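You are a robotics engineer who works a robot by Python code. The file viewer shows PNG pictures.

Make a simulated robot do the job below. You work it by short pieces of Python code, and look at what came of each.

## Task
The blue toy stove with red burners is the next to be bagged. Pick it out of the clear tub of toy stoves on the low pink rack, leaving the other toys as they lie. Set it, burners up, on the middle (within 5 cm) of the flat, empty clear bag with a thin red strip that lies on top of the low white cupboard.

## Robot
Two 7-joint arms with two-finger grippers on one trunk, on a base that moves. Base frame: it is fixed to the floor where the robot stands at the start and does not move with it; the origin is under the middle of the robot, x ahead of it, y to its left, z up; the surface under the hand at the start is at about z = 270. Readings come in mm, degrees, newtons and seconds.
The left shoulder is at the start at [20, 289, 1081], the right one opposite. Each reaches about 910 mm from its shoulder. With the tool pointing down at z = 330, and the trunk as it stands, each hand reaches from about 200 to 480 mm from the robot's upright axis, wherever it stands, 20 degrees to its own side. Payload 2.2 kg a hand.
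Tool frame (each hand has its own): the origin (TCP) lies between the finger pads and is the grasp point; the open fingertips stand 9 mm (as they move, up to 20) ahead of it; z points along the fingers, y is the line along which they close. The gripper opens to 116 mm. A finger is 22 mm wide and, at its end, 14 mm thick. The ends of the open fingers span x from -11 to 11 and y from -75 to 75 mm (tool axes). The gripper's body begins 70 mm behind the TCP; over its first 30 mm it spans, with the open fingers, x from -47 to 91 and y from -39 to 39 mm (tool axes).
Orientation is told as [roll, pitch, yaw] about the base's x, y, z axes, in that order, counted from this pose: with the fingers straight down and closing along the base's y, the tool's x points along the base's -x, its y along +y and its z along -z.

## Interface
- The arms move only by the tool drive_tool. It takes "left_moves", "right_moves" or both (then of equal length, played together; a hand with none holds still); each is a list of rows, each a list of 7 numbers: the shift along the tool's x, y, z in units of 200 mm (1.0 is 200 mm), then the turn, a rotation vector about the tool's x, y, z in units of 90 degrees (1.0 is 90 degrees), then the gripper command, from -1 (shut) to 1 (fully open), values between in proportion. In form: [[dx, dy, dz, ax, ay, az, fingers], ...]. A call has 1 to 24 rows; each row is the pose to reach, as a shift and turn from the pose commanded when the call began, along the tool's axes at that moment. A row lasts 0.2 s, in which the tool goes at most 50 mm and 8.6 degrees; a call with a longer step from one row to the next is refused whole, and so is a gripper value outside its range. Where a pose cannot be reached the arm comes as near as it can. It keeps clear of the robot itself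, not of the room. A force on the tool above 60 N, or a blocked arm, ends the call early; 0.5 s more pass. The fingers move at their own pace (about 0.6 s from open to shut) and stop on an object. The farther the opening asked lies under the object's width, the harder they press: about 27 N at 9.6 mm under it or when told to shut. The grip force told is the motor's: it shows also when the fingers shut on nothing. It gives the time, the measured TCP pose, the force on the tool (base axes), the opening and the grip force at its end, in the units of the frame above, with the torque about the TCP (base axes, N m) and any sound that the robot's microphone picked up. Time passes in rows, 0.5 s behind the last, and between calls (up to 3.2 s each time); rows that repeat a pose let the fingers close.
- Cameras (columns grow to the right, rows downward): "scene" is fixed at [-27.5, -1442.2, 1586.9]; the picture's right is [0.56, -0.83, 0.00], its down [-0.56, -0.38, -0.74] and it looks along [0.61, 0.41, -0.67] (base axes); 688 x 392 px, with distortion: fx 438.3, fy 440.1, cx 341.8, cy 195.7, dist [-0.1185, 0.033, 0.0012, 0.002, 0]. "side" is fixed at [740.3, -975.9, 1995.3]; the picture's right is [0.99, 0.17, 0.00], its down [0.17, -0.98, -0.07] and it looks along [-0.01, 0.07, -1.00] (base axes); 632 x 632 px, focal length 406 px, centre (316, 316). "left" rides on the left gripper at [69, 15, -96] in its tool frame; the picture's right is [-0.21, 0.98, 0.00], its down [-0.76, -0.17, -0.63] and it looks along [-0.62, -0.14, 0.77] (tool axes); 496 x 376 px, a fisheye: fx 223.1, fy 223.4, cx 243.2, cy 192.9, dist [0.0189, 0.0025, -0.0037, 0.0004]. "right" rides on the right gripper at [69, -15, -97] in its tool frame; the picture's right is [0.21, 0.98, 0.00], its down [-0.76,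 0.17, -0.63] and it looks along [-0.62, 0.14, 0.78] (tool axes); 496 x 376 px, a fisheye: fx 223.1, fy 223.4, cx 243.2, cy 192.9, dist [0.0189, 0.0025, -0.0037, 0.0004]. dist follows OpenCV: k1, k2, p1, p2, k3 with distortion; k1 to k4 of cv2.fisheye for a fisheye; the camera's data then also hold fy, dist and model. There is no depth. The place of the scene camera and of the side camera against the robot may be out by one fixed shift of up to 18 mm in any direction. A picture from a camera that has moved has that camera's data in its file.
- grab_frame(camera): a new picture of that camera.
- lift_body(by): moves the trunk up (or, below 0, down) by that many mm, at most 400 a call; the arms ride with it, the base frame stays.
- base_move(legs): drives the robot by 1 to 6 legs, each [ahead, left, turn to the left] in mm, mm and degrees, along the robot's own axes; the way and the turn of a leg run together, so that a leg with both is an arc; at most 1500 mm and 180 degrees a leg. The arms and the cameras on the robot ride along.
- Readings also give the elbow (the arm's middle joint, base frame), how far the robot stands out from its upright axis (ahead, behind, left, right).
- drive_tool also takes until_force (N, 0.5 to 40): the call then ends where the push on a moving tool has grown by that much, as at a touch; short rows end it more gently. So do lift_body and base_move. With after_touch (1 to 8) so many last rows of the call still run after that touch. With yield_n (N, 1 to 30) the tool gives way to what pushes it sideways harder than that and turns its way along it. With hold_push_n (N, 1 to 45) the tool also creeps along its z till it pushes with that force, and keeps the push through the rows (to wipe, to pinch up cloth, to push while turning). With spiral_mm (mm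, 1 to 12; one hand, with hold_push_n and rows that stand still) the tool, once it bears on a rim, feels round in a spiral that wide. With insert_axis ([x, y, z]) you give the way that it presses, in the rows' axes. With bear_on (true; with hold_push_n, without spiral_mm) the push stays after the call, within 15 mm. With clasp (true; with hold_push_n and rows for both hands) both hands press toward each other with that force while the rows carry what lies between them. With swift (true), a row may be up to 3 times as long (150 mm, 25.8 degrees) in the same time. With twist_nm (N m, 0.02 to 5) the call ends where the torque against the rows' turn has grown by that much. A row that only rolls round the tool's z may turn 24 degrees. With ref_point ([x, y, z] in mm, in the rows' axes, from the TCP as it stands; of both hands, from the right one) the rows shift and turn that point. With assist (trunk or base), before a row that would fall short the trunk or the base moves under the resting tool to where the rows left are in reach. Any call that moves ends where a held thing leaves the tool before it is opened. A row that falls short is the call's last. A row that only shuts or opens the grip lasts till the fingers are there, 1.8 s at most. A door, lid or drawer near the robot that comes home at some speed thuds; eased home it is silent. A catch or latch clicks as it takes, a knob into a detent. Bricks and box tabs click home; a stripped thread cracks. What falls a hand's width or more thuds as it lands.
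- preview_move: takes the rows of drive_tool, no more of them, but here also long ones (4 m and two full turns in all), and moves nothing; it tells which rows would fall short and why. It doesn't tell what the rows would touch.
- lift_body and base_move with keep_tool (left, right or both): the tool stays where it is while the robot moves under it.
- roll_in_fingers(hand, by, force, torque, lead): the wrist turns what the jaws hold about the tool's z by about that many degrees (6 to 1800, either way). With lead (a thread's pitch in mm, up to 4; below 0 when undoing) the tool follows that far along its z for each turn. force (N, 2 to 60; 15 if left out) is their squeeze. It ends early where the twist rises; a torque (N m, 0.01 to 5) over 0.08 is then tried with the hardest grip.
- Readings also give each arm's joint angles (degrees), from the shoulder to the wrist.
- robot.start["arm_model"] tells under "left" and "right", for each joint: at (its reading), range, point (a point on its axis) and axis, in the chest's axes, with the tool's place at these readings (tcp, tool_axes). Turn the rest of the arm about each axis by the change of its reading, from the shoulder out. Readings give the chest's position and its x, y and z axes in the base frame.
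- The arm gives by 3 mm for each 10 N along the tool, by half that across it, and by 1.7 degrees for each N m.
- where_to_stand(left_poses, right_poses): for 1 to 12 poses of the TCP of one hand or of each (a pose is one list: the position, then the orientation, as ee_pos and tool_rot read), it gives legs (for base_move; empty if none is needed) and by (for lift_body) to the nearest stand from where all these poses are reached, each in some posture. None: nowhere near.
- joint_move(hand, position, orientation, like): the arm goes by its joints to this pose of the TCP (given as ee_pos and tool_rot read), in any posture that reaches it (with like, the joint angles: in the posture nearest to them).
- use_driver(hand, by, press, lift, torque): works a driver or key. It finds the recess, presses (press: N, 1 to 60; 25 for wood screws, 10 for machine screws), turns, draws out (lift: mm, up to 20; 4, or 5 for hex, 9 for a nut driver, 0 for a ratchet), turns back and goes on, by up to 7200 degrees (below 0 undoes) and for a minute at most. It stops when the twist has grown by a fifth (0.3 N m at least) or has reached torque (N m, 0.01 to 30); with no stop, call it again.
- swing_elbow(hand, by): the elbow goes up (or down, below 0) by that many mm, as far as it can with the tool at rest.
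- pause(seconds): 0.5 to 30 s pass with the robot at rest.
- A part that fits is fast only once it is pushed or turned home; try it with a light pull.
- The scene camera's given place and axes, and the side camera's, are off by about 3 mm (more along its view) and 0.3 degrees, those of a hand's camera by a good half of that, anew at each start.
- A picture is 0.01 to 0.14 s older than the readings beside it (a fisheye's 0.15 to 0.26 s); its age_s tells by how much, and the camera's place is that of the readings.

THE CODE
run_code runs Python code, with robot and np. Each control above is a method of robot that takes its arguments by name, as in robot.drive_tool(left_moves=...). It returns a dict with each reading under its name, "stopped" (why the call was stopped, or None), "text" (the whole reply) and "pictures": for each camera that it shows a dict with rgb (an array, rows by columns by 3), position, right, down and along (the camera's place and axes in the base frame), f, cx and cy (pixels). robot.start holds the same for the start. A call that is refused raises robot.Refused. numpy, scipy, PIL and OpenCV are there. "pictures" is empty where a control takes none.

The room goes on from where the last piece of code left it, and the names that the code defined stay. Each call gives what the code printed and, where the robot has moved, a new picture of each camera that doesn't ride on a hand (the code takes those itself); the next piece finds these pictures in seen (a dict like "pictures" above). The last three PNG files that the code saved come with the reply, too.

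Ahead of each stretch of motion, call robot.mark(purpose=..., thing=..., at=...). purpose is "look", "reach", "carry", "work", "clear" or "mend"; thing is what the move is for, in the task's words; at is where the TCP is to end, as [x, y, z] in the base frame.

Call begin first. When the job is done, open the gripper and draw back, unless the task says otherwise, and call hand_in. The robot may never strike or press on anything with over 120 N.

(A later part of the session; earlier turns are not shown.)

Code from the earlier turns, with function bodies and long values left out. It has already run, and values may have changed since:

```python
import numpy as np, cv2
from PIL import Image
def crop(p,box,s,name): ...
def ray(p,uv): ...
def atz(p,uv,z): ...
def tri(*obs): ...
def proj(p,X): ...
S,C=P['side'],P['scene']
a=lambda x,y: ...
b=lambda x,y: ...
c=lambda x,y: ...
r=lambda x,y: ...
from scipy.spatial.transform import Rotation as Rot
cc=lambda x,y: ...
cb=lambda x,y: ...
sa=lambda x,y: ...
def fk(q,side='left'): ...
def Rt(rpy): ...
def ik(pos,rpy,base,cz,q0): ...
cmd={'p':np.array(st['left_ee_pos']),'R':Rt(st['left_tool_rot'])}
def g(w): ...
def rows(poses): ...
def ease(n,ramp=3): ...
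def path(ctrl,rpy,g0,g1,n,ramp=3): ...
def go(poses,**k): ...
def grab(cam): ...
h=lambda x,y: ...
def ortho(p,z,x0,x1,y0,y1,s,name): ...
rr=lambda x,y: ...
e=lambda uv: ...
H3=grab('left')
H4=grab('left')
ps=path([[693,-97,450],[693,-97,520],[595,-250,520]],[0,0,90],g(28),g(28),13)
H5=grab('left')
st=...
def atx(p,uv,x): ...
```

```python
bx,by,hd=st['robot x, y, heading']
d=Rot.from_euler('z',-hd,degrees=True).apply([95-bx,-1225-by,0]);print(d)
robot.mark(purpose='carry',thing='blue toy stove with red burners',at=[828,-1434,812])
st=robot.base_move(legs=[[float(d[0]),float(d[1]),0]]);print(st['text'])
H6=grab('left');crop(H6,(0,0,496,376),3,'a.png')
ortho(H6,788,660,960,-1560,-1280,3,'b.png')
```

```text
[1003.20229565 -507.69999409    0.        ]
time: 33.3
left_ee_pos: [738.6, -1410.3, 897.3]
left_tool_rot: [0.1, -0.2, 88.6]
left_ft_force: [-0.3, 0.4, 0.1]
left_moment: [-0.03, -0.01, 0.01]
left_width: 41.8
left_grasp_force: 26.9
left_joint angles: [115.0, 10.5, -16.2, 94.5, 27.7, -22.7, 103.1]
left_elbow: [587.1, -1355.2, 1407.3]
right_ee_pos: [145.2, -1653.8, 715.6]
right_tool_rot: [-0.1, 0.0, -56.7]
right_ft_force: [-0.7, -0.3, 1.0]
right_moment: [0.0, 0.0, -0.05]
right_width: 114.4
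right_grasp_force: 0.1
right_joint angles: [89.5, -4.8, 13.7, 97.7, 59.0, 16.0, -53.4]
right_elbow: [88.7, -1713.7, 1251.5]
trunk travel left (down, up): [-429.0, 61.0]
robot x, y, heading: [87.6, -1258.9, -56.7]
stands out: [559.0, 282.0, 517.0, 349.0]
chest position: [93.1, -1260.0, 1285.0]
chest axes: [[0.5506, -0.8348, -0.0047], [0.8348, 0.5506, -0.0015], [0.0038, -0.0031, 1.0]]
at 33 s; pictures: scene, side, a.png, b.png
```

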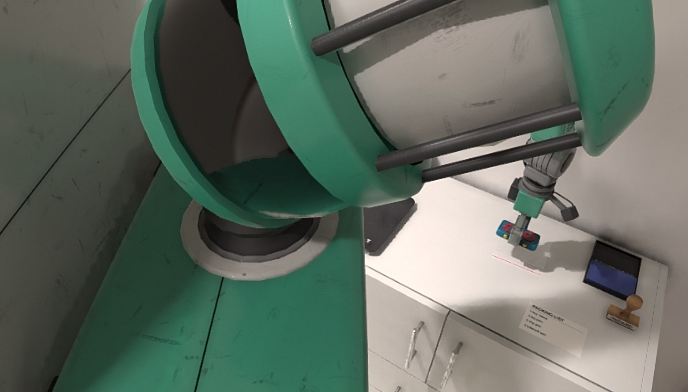

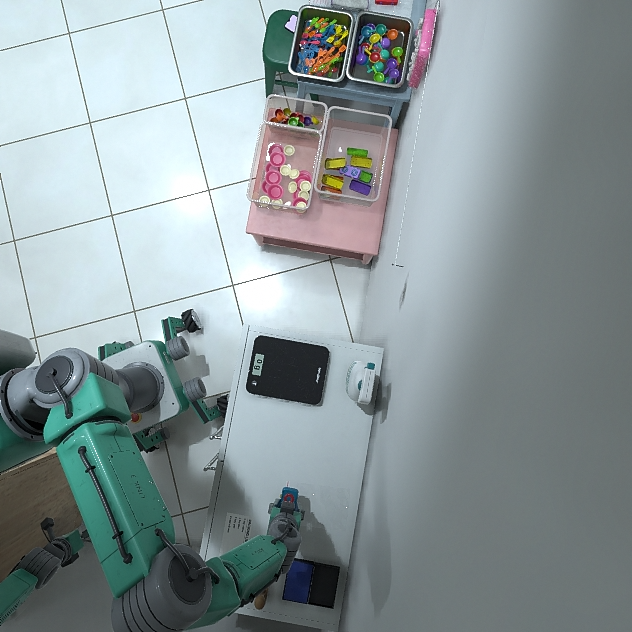

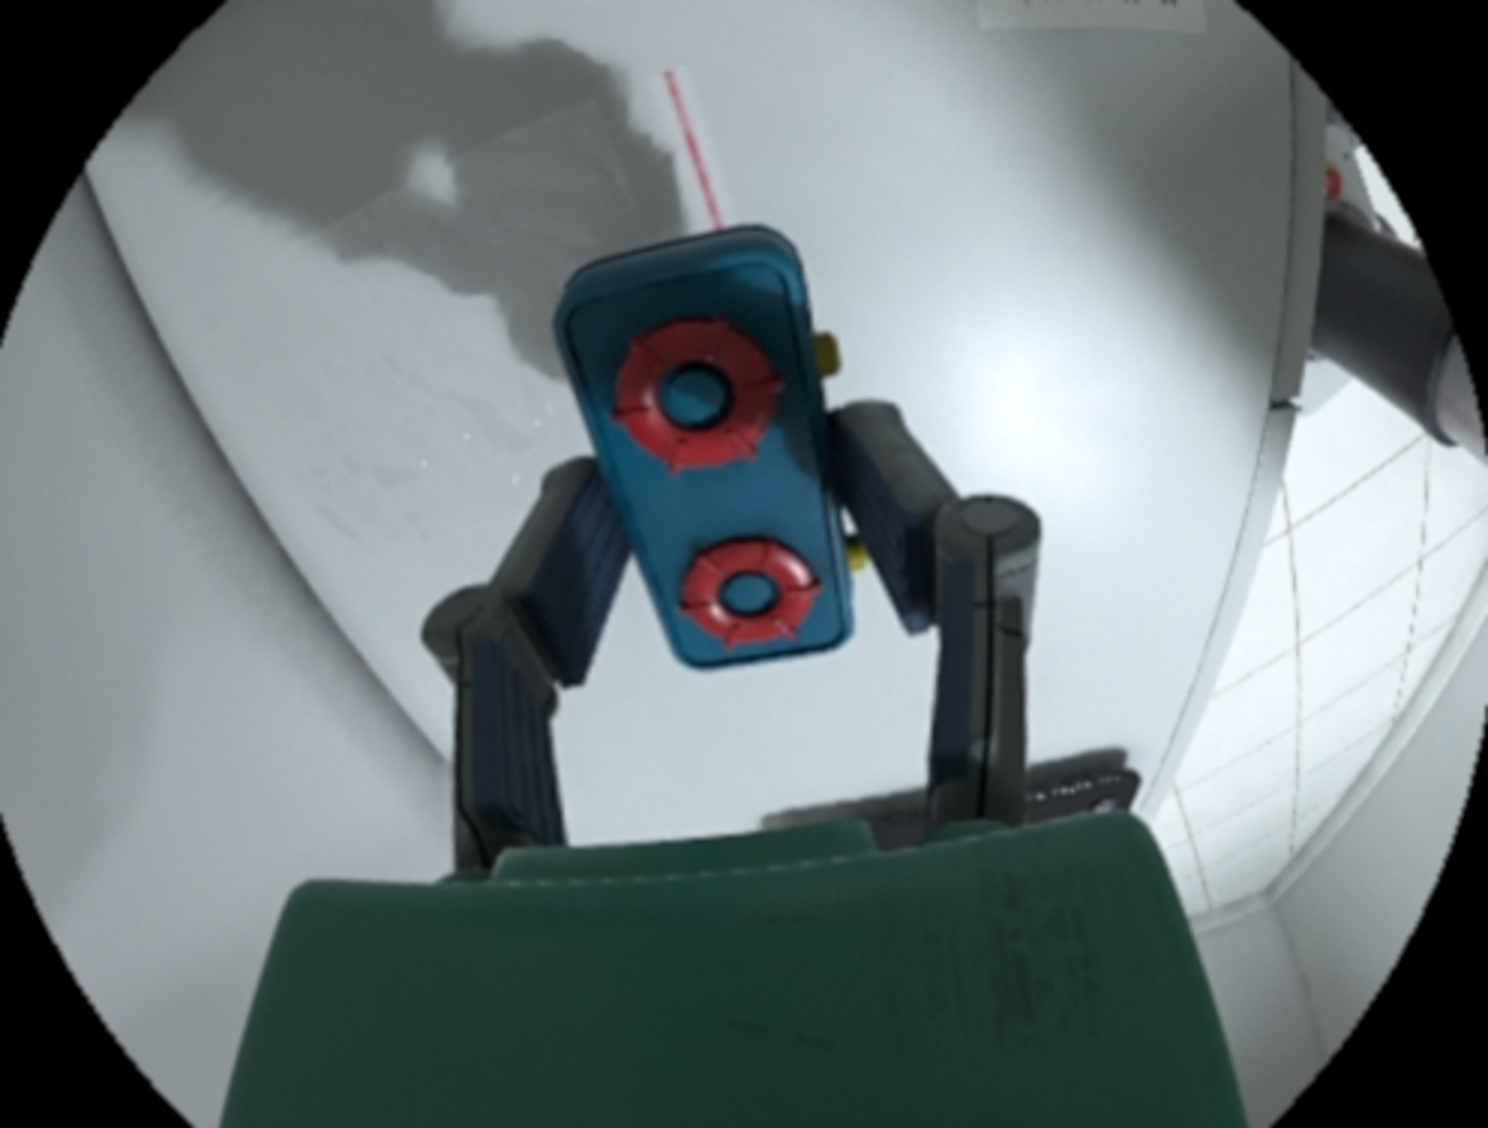

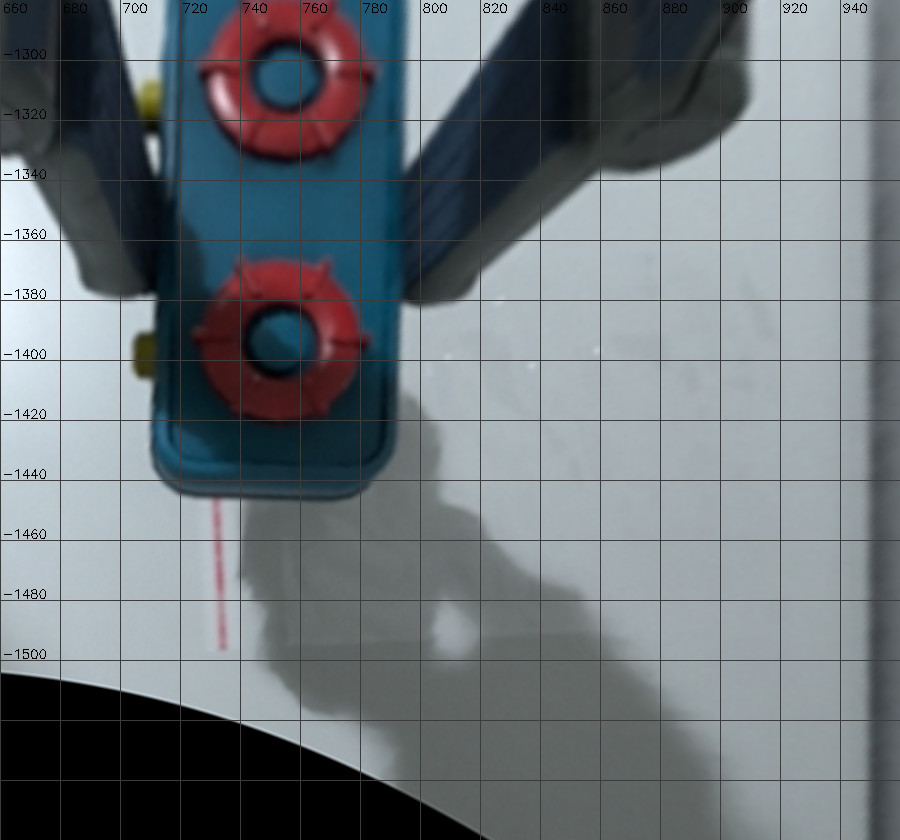

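```python
print(tri((H6,h(669,71)),(C,(440+506/5-.4,170+526/5-.4))),tri((H6,h(669,71)),(S,c(466,518))))
cmd.update(p=np.array(st['left_ee_pos']),R=Rt(st['left_tool_rot']))
robot.mark(purpose='carry',thing='blue toy stove with red burners',at=[828,-1426,813])
ps=path([[828,-1426,890],[828,-1426,830]],[0,0,91],g(28),g(28),7)
pv=robot.preview_move(left_moves=rows(ps+[([828,-1426,798],ps[-1][1],g(28))]));print(pv['text'])
if 'every row is in reach' in pv['text']:
    st=go(ps);print(st['stopped'],st['left_ee_pos'],st['left_tool_rot'],st['left_ft_force'])
    if not st['stopped'] and abs(st['left_ft_force'][2])<3:
        ps=path([[828,-1426,800]],[0,0,91],g(28),g(28),10,1)
        st=go(ps,until_force=2.5);print(st['text'])
H7=grab('left');crop(H7,(0,0,496,376),3,'a.png')
crop(grab('scene'),(460,170,600,300),7,'b.png')
```

```text
(array([  733.1, -1488.7,   791. ]), [7.3, 7.3]) (array([  734. , -1497.1,   778.5]), [0.2, 0.2])
every row is in reach
None [826.9, -1423.9, 829.5] [0.1, 0.3, 90.8] [-0.3, -0.1, -0.5]
time: 36.5
left_ee_pos: [827.6, -1426.4, 821.8]
left_tool_rot: [0.1, 0.2, 90.8]
left_ft_force: [-0.3, 0.5, 0.6]
left_moment: [0.02, -0.02, 0.02]
left_width: 41.8
left_grasp_force: 26.8
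left_joint angles: [96.4, 15.5, -17.2, 64.5, 28.2, -34.6, 106.4]
left_elbow: [622.0, -1347.3, 1292.6]
right_ee_pos: [144.8, -1654.0, 715.5]
right_tool_rot: [0.0, 0.0, -56.7]
right_ft_force: [0.2, 0.2, -0.2]
right_moment: [0.03, -0.02, -0.01]
right_width: 114.4
right_grasp_force: 0.1
right_joint angles: [89.5, -4.6, 13.7, 97.8, 58.8, 16.1, -53.3]
right_elbow: [87.9, -1710.2, 1251.2]
left joints allow a turn about the tool's z of: [330.0, -80.0]
trunk travel left (down, up): [-429.0, 61.0]
robot x, y, heading: [87.4, -1258.9, -56.7]
stands out: [623.0, 282.0, 584.0, 348.0]
chest position: [93.1, -1259.8, 1285.0]
chest axes: [[0.5506, -0.8348, -0.0046], [0.8348, 0.5506, -0.0016], [0.0039, -0.003, 1.0]]
stopped in row 5 (left hand): the force on the tool changed by as much as was asked; the commanded pose now lies on the row's line, as far along as the tool got
at 36 s; pictures: scene, side, a.png, b.png
```

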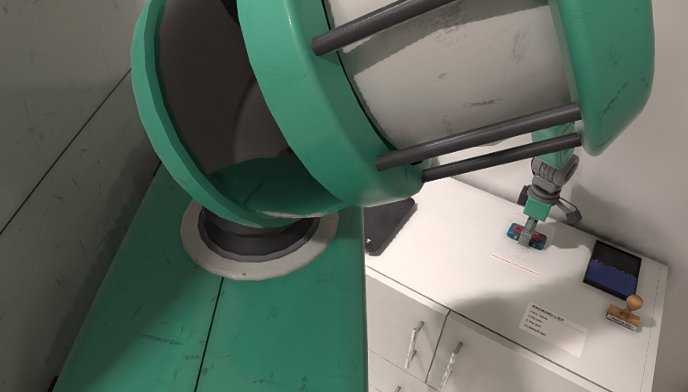

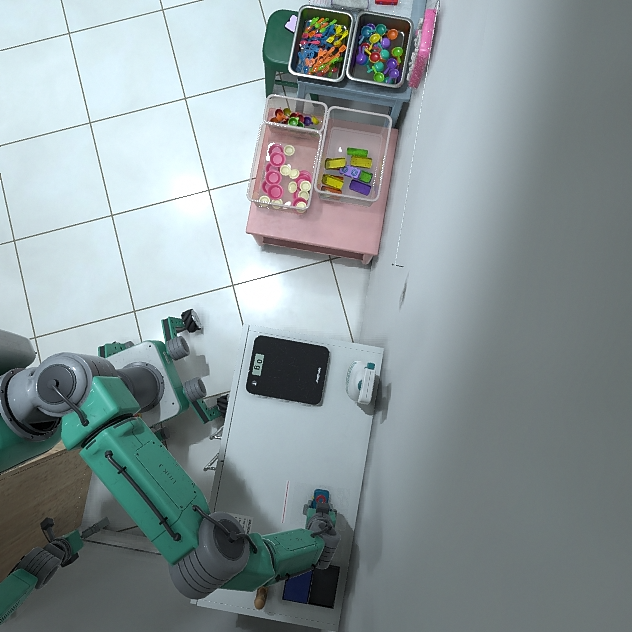

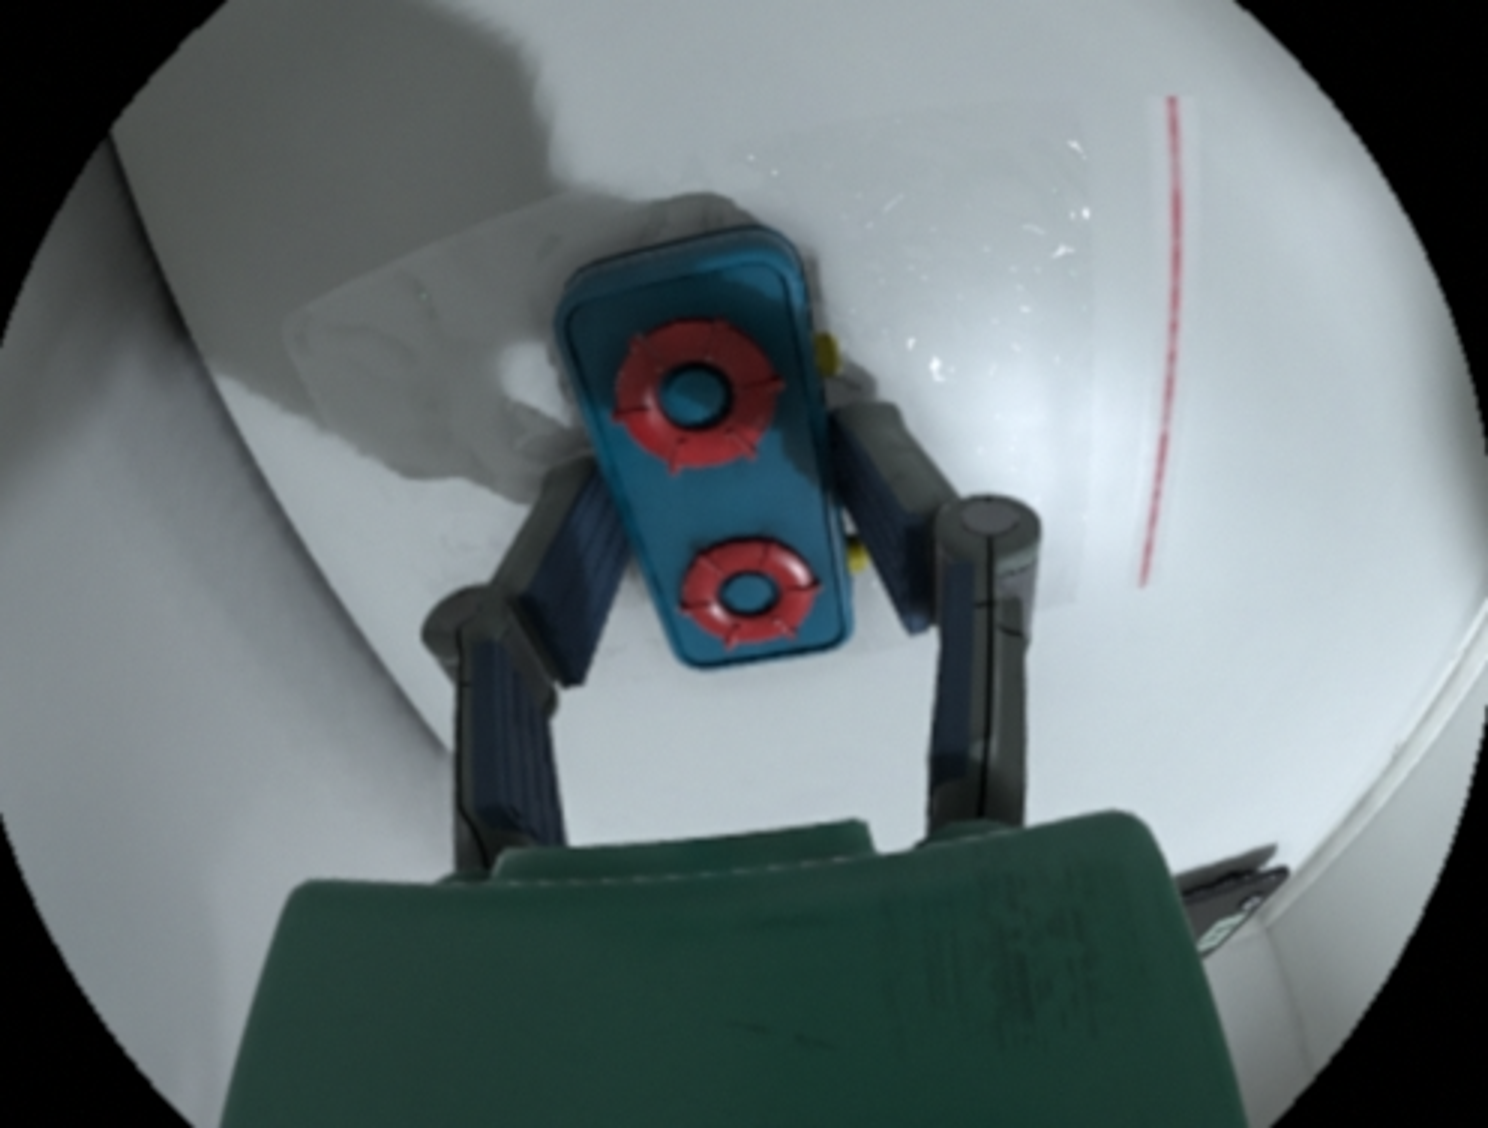

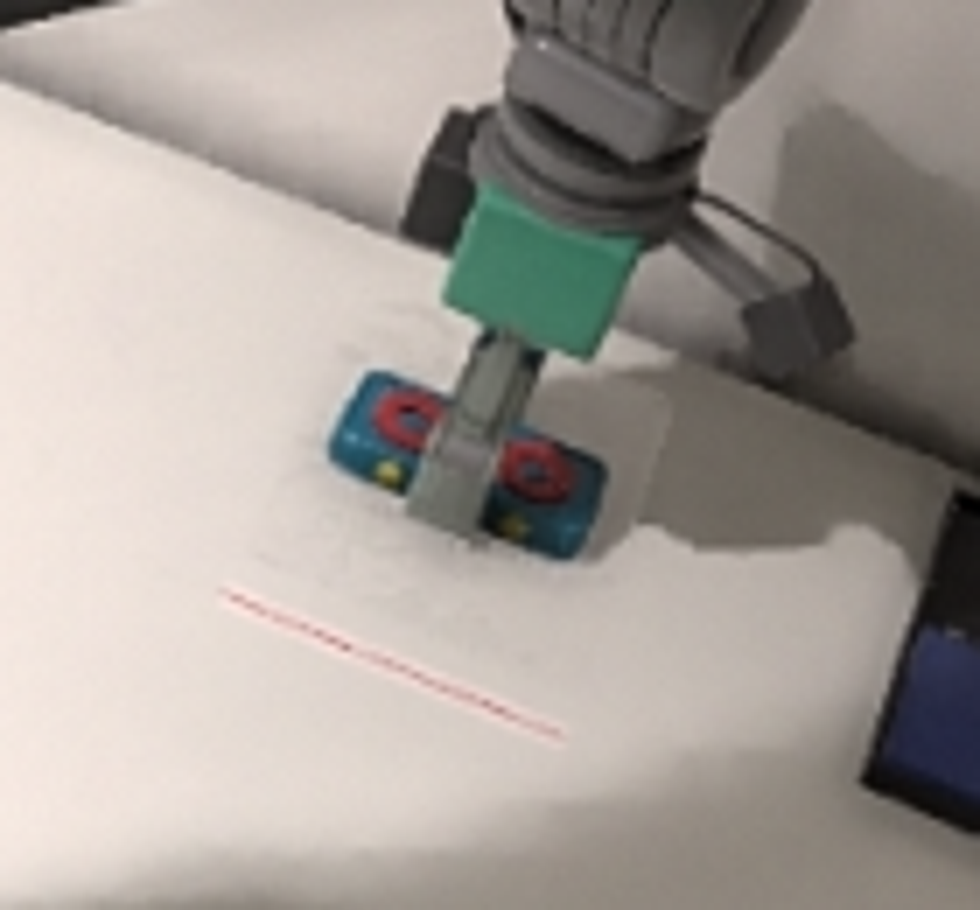

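```python
print('strip end',tri((H6,h(669,71)),(H7,h(1172,97))))
print('bag corner',tri((H6,h(597,101)),(H7,h(1080,101))))
for z in (788,793,798,802):
    print(z,atz(H7,h(1172,97),z).round(1),atz(H7,h(1143,586),z).round(1),atz(H7,h(282,318),z).round(1),'wall',atz(H7,h(190,335),z).round(1),atz(H6,h(160,345),z).round(1))
C2=grab('scene')
k=lambda x,y:(460+(x+.5)/7-.5,170+(y+.5)/7-.5)
b1=atz(H7,h(749,593),816);b2=atz(H7,h(695,396),816)
offs=[]
for B_,u in ((b1,k(410,416)),(b2,k(533,468))):
    o,d=ray(C2,u);off=(np.eye(3)-np.outer(d,d))@(B_-o);offs.append(off);print(B_,off)
C3=dict(C2);C3['position']=C2['position']+np.mean(offs,0)
print(tri((C3,k(563,738)),(H7,h(1172,97))),tri((C3,k(222,592)),(H7,h(1143,586))))
```

```text
strip end (array([  732.8, -1494.8,   801.7]), [0.3, 0.3])
bag corner (array([  753.1, -1492.9,   802.7]), [0.2, 0.2])
788 [  723.5 -1494.4   788. ] [  718.1 -1364.5   788. ] [  919.  -1485.7   788. ] wall [  948.9 -1492.7   788. ] [  951.6 -1485.2   788. ]
793 [  726.9 -1494.5   793. ] [  721.7 -1369.4   793. ] [  915.  -1486.1   793. ] wall [  943.7 -1492.8   793. ] [  946.  -1485.1   793. ]
798 [  730.3 -1494.5   798. ] [  725.3 -1374.4   798. ] [  910.9 -1486.5   798. ] wall [  938.6 -1492.9   798. ] [  940.5 -1484.9   798. ]
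802 [  733.1 -1494.5   802. ] [  728.2 -1378.4   802. ] [  907.7 -1486.8   802. ] wall [  934.4 -1493.    802. ] [  936.  -1484.8   802. ]
[  827.35253773 -1408.89290403   816.        ] [  4.58279825 -16.65153933   3.95522466]
[  828.15297333 -1452.7425518    816.        ] [  4.53245584 -15.92726462   4.86218904]
(array([  731.3, -1495.3,   799.4]), [0.8, 0.8]) (array([  727.4, -1378.1,   801. ]), [0.6, 0.6])
at 36 s; pictures: none, as the robot has not moved
```

```python
robot.mark(purpose='clear',thing='blue toy stove with red burners',at=[740,-1370,960])
p0=cmd['p'].copy()
ps=[(p0,cmd['R'],g(80))]*2+path([p0+[0,0,110],[740,-1370,960]],[0,0,90.8],g(80),1,7)
st=go(ps);print(st['text'])
H8=grab('left');crop(H8,(0,0,496,376),2,'a.png')
ortho(H8,800,680,950,-1520,-1320,3,'b.png')
S2=grab('side')
im=np.hstack([S['rgb'][0:270,230:440],S2['rgb'][0:270,230:440]])
Image.fromarray(im).resize((1680,1080),Image.BICUBIC).save('c.png')
```

```text
time: 39.1
left_ee_pos: [739.4, -1368.7, 959.2]
left_tool_rot: [-0.3, 0.0, 91.1]
left_ft_force: [-1.2, 0.1, 0.1]
left_moment: [-0.01, -0.01, 0.01]
left_width: 112.0
left_grasp_force: 0.0
left_joint angles: [125.4, 11.4, -21.0, 104.1, 27.7, -23.1, 100.6]
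left_elbow: [578.6, -1325.1, 1467.8]
right_ee_pos: [144.7, -1653.9, 715.5]
right_tool_rot: [0.0, 0.0, -56.7]
right_ft_force: [0.9, -0.4, -0.9]
right_moment: [0.0, 0.02, -0.04]
right_width: 114.4
right_grasp_force: 0.0
right_joint angles: [89.5, -4.7, 13.6, 97.7, 59.0, 15.9, -53.4]
right_elbow: [89.1, -1712.1, 1252.6]
left joints allow a turn about the tool's z of: [350.0, -100.0]
trunk travel left (down, up): [-429.0, 61.0]
robot x, y, heading: [87.4, -1258.9, -56.7]
stands out: [527.0, 282.0, 549.0, 349.0]
chest position: [92.7, -1259.5, 1285.0]
chest axes: [[0.5506, -0.8348, -0.0043], [0.8348, 0.5506, -0.0015], [0.0036, -0.0027, 1.0]]
at 39 s; pictures: scene, side, a.png, b.png, c.png
```

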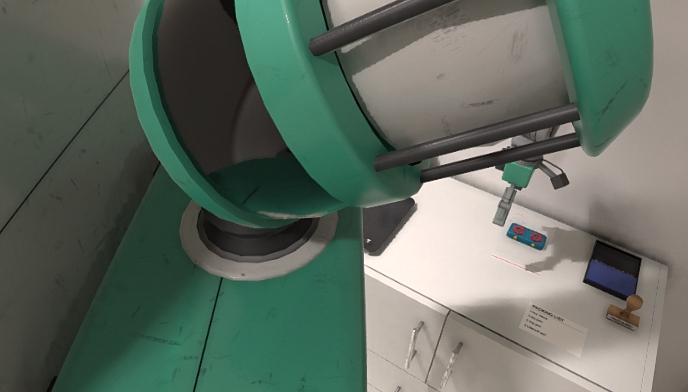

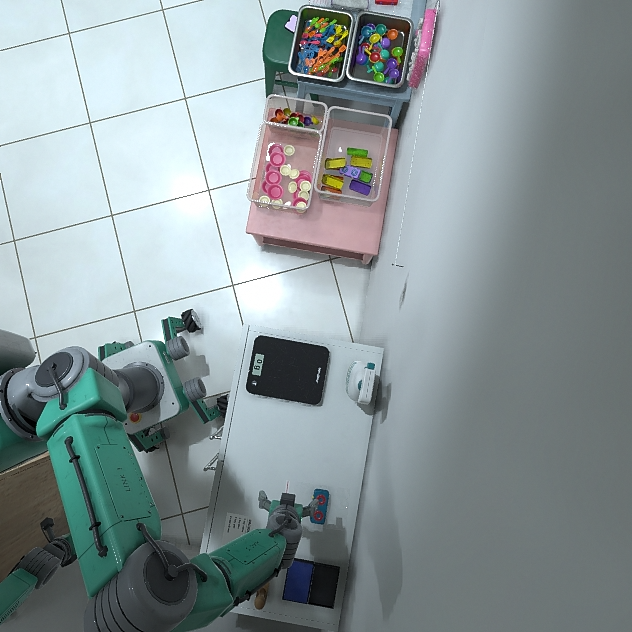

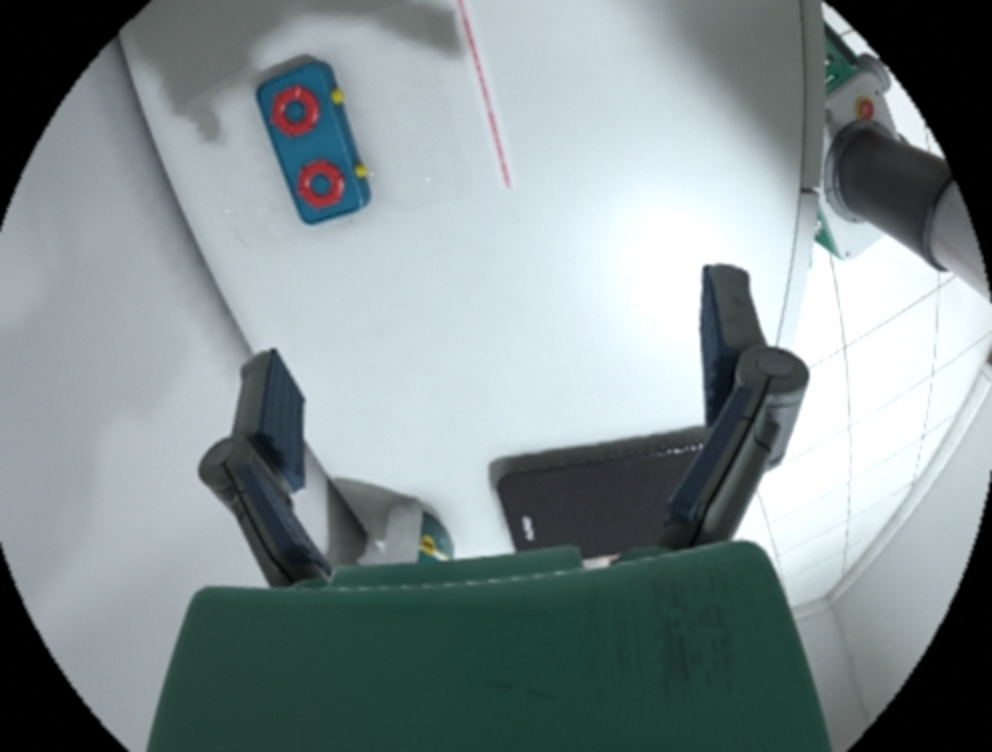

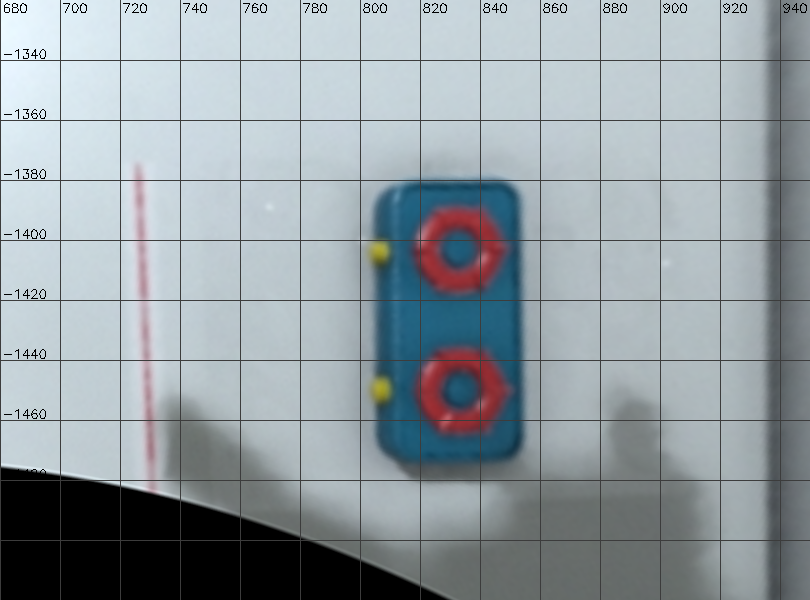

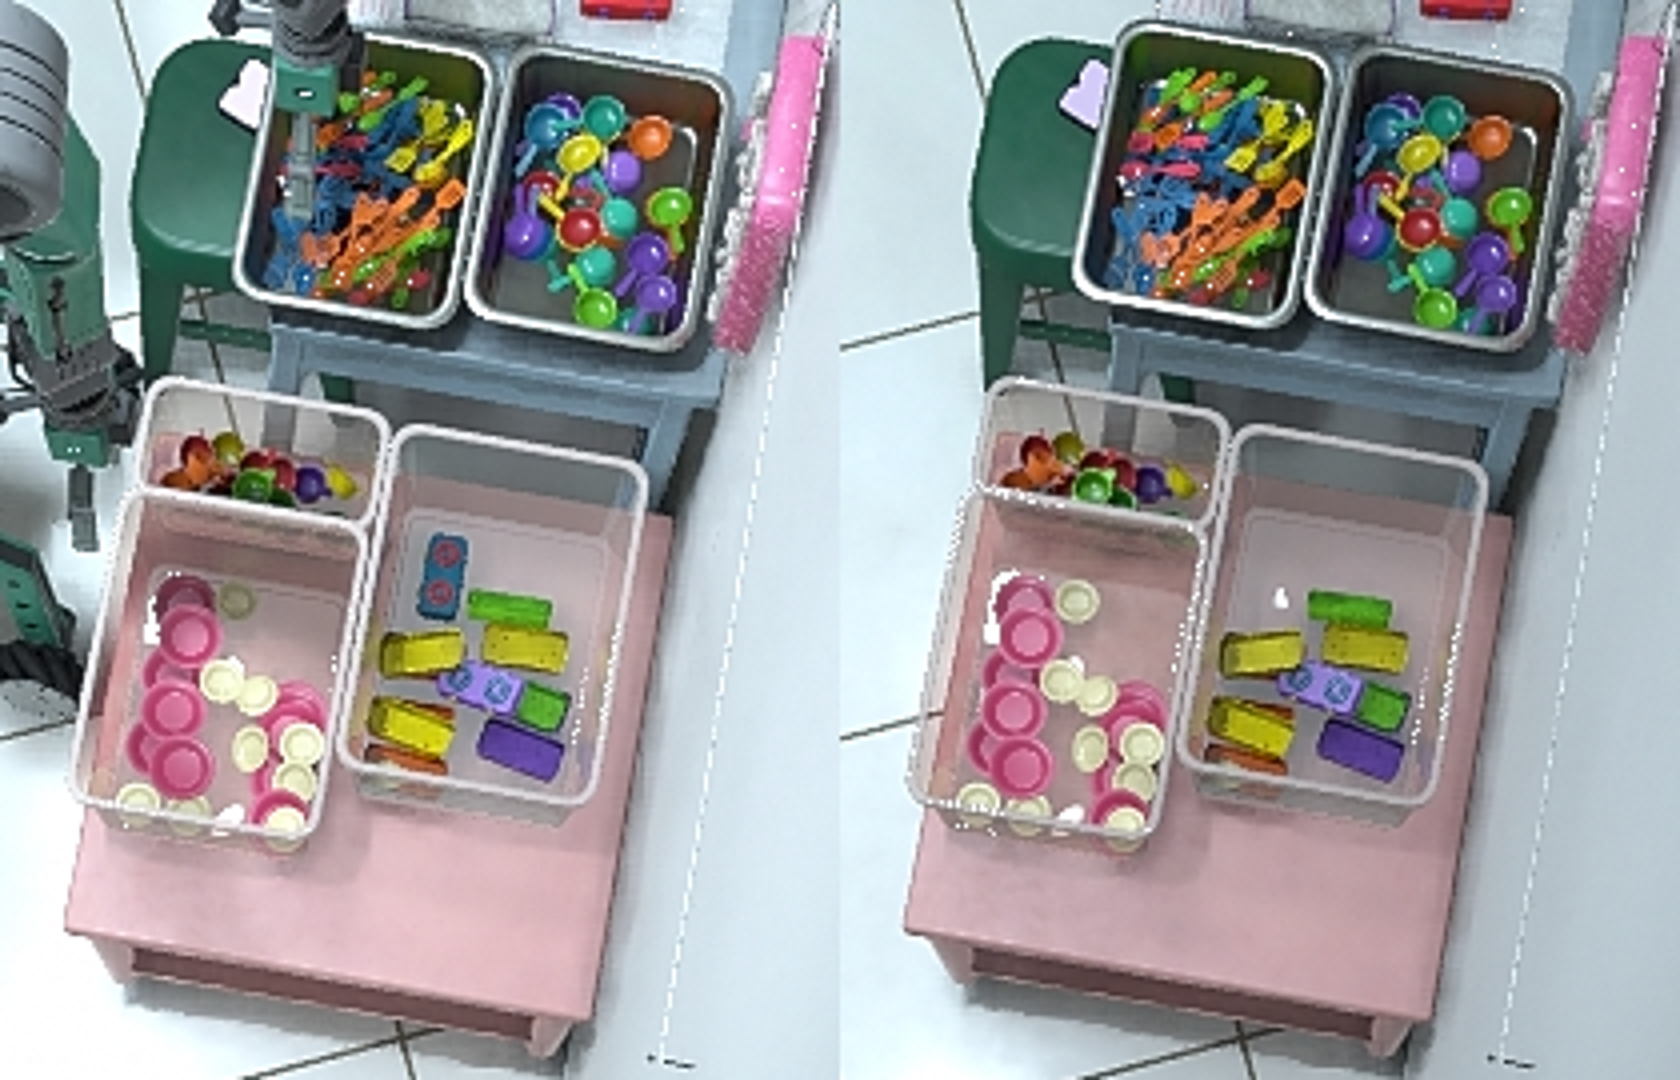

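Request:
hand_in()

```text
Handed in.
```

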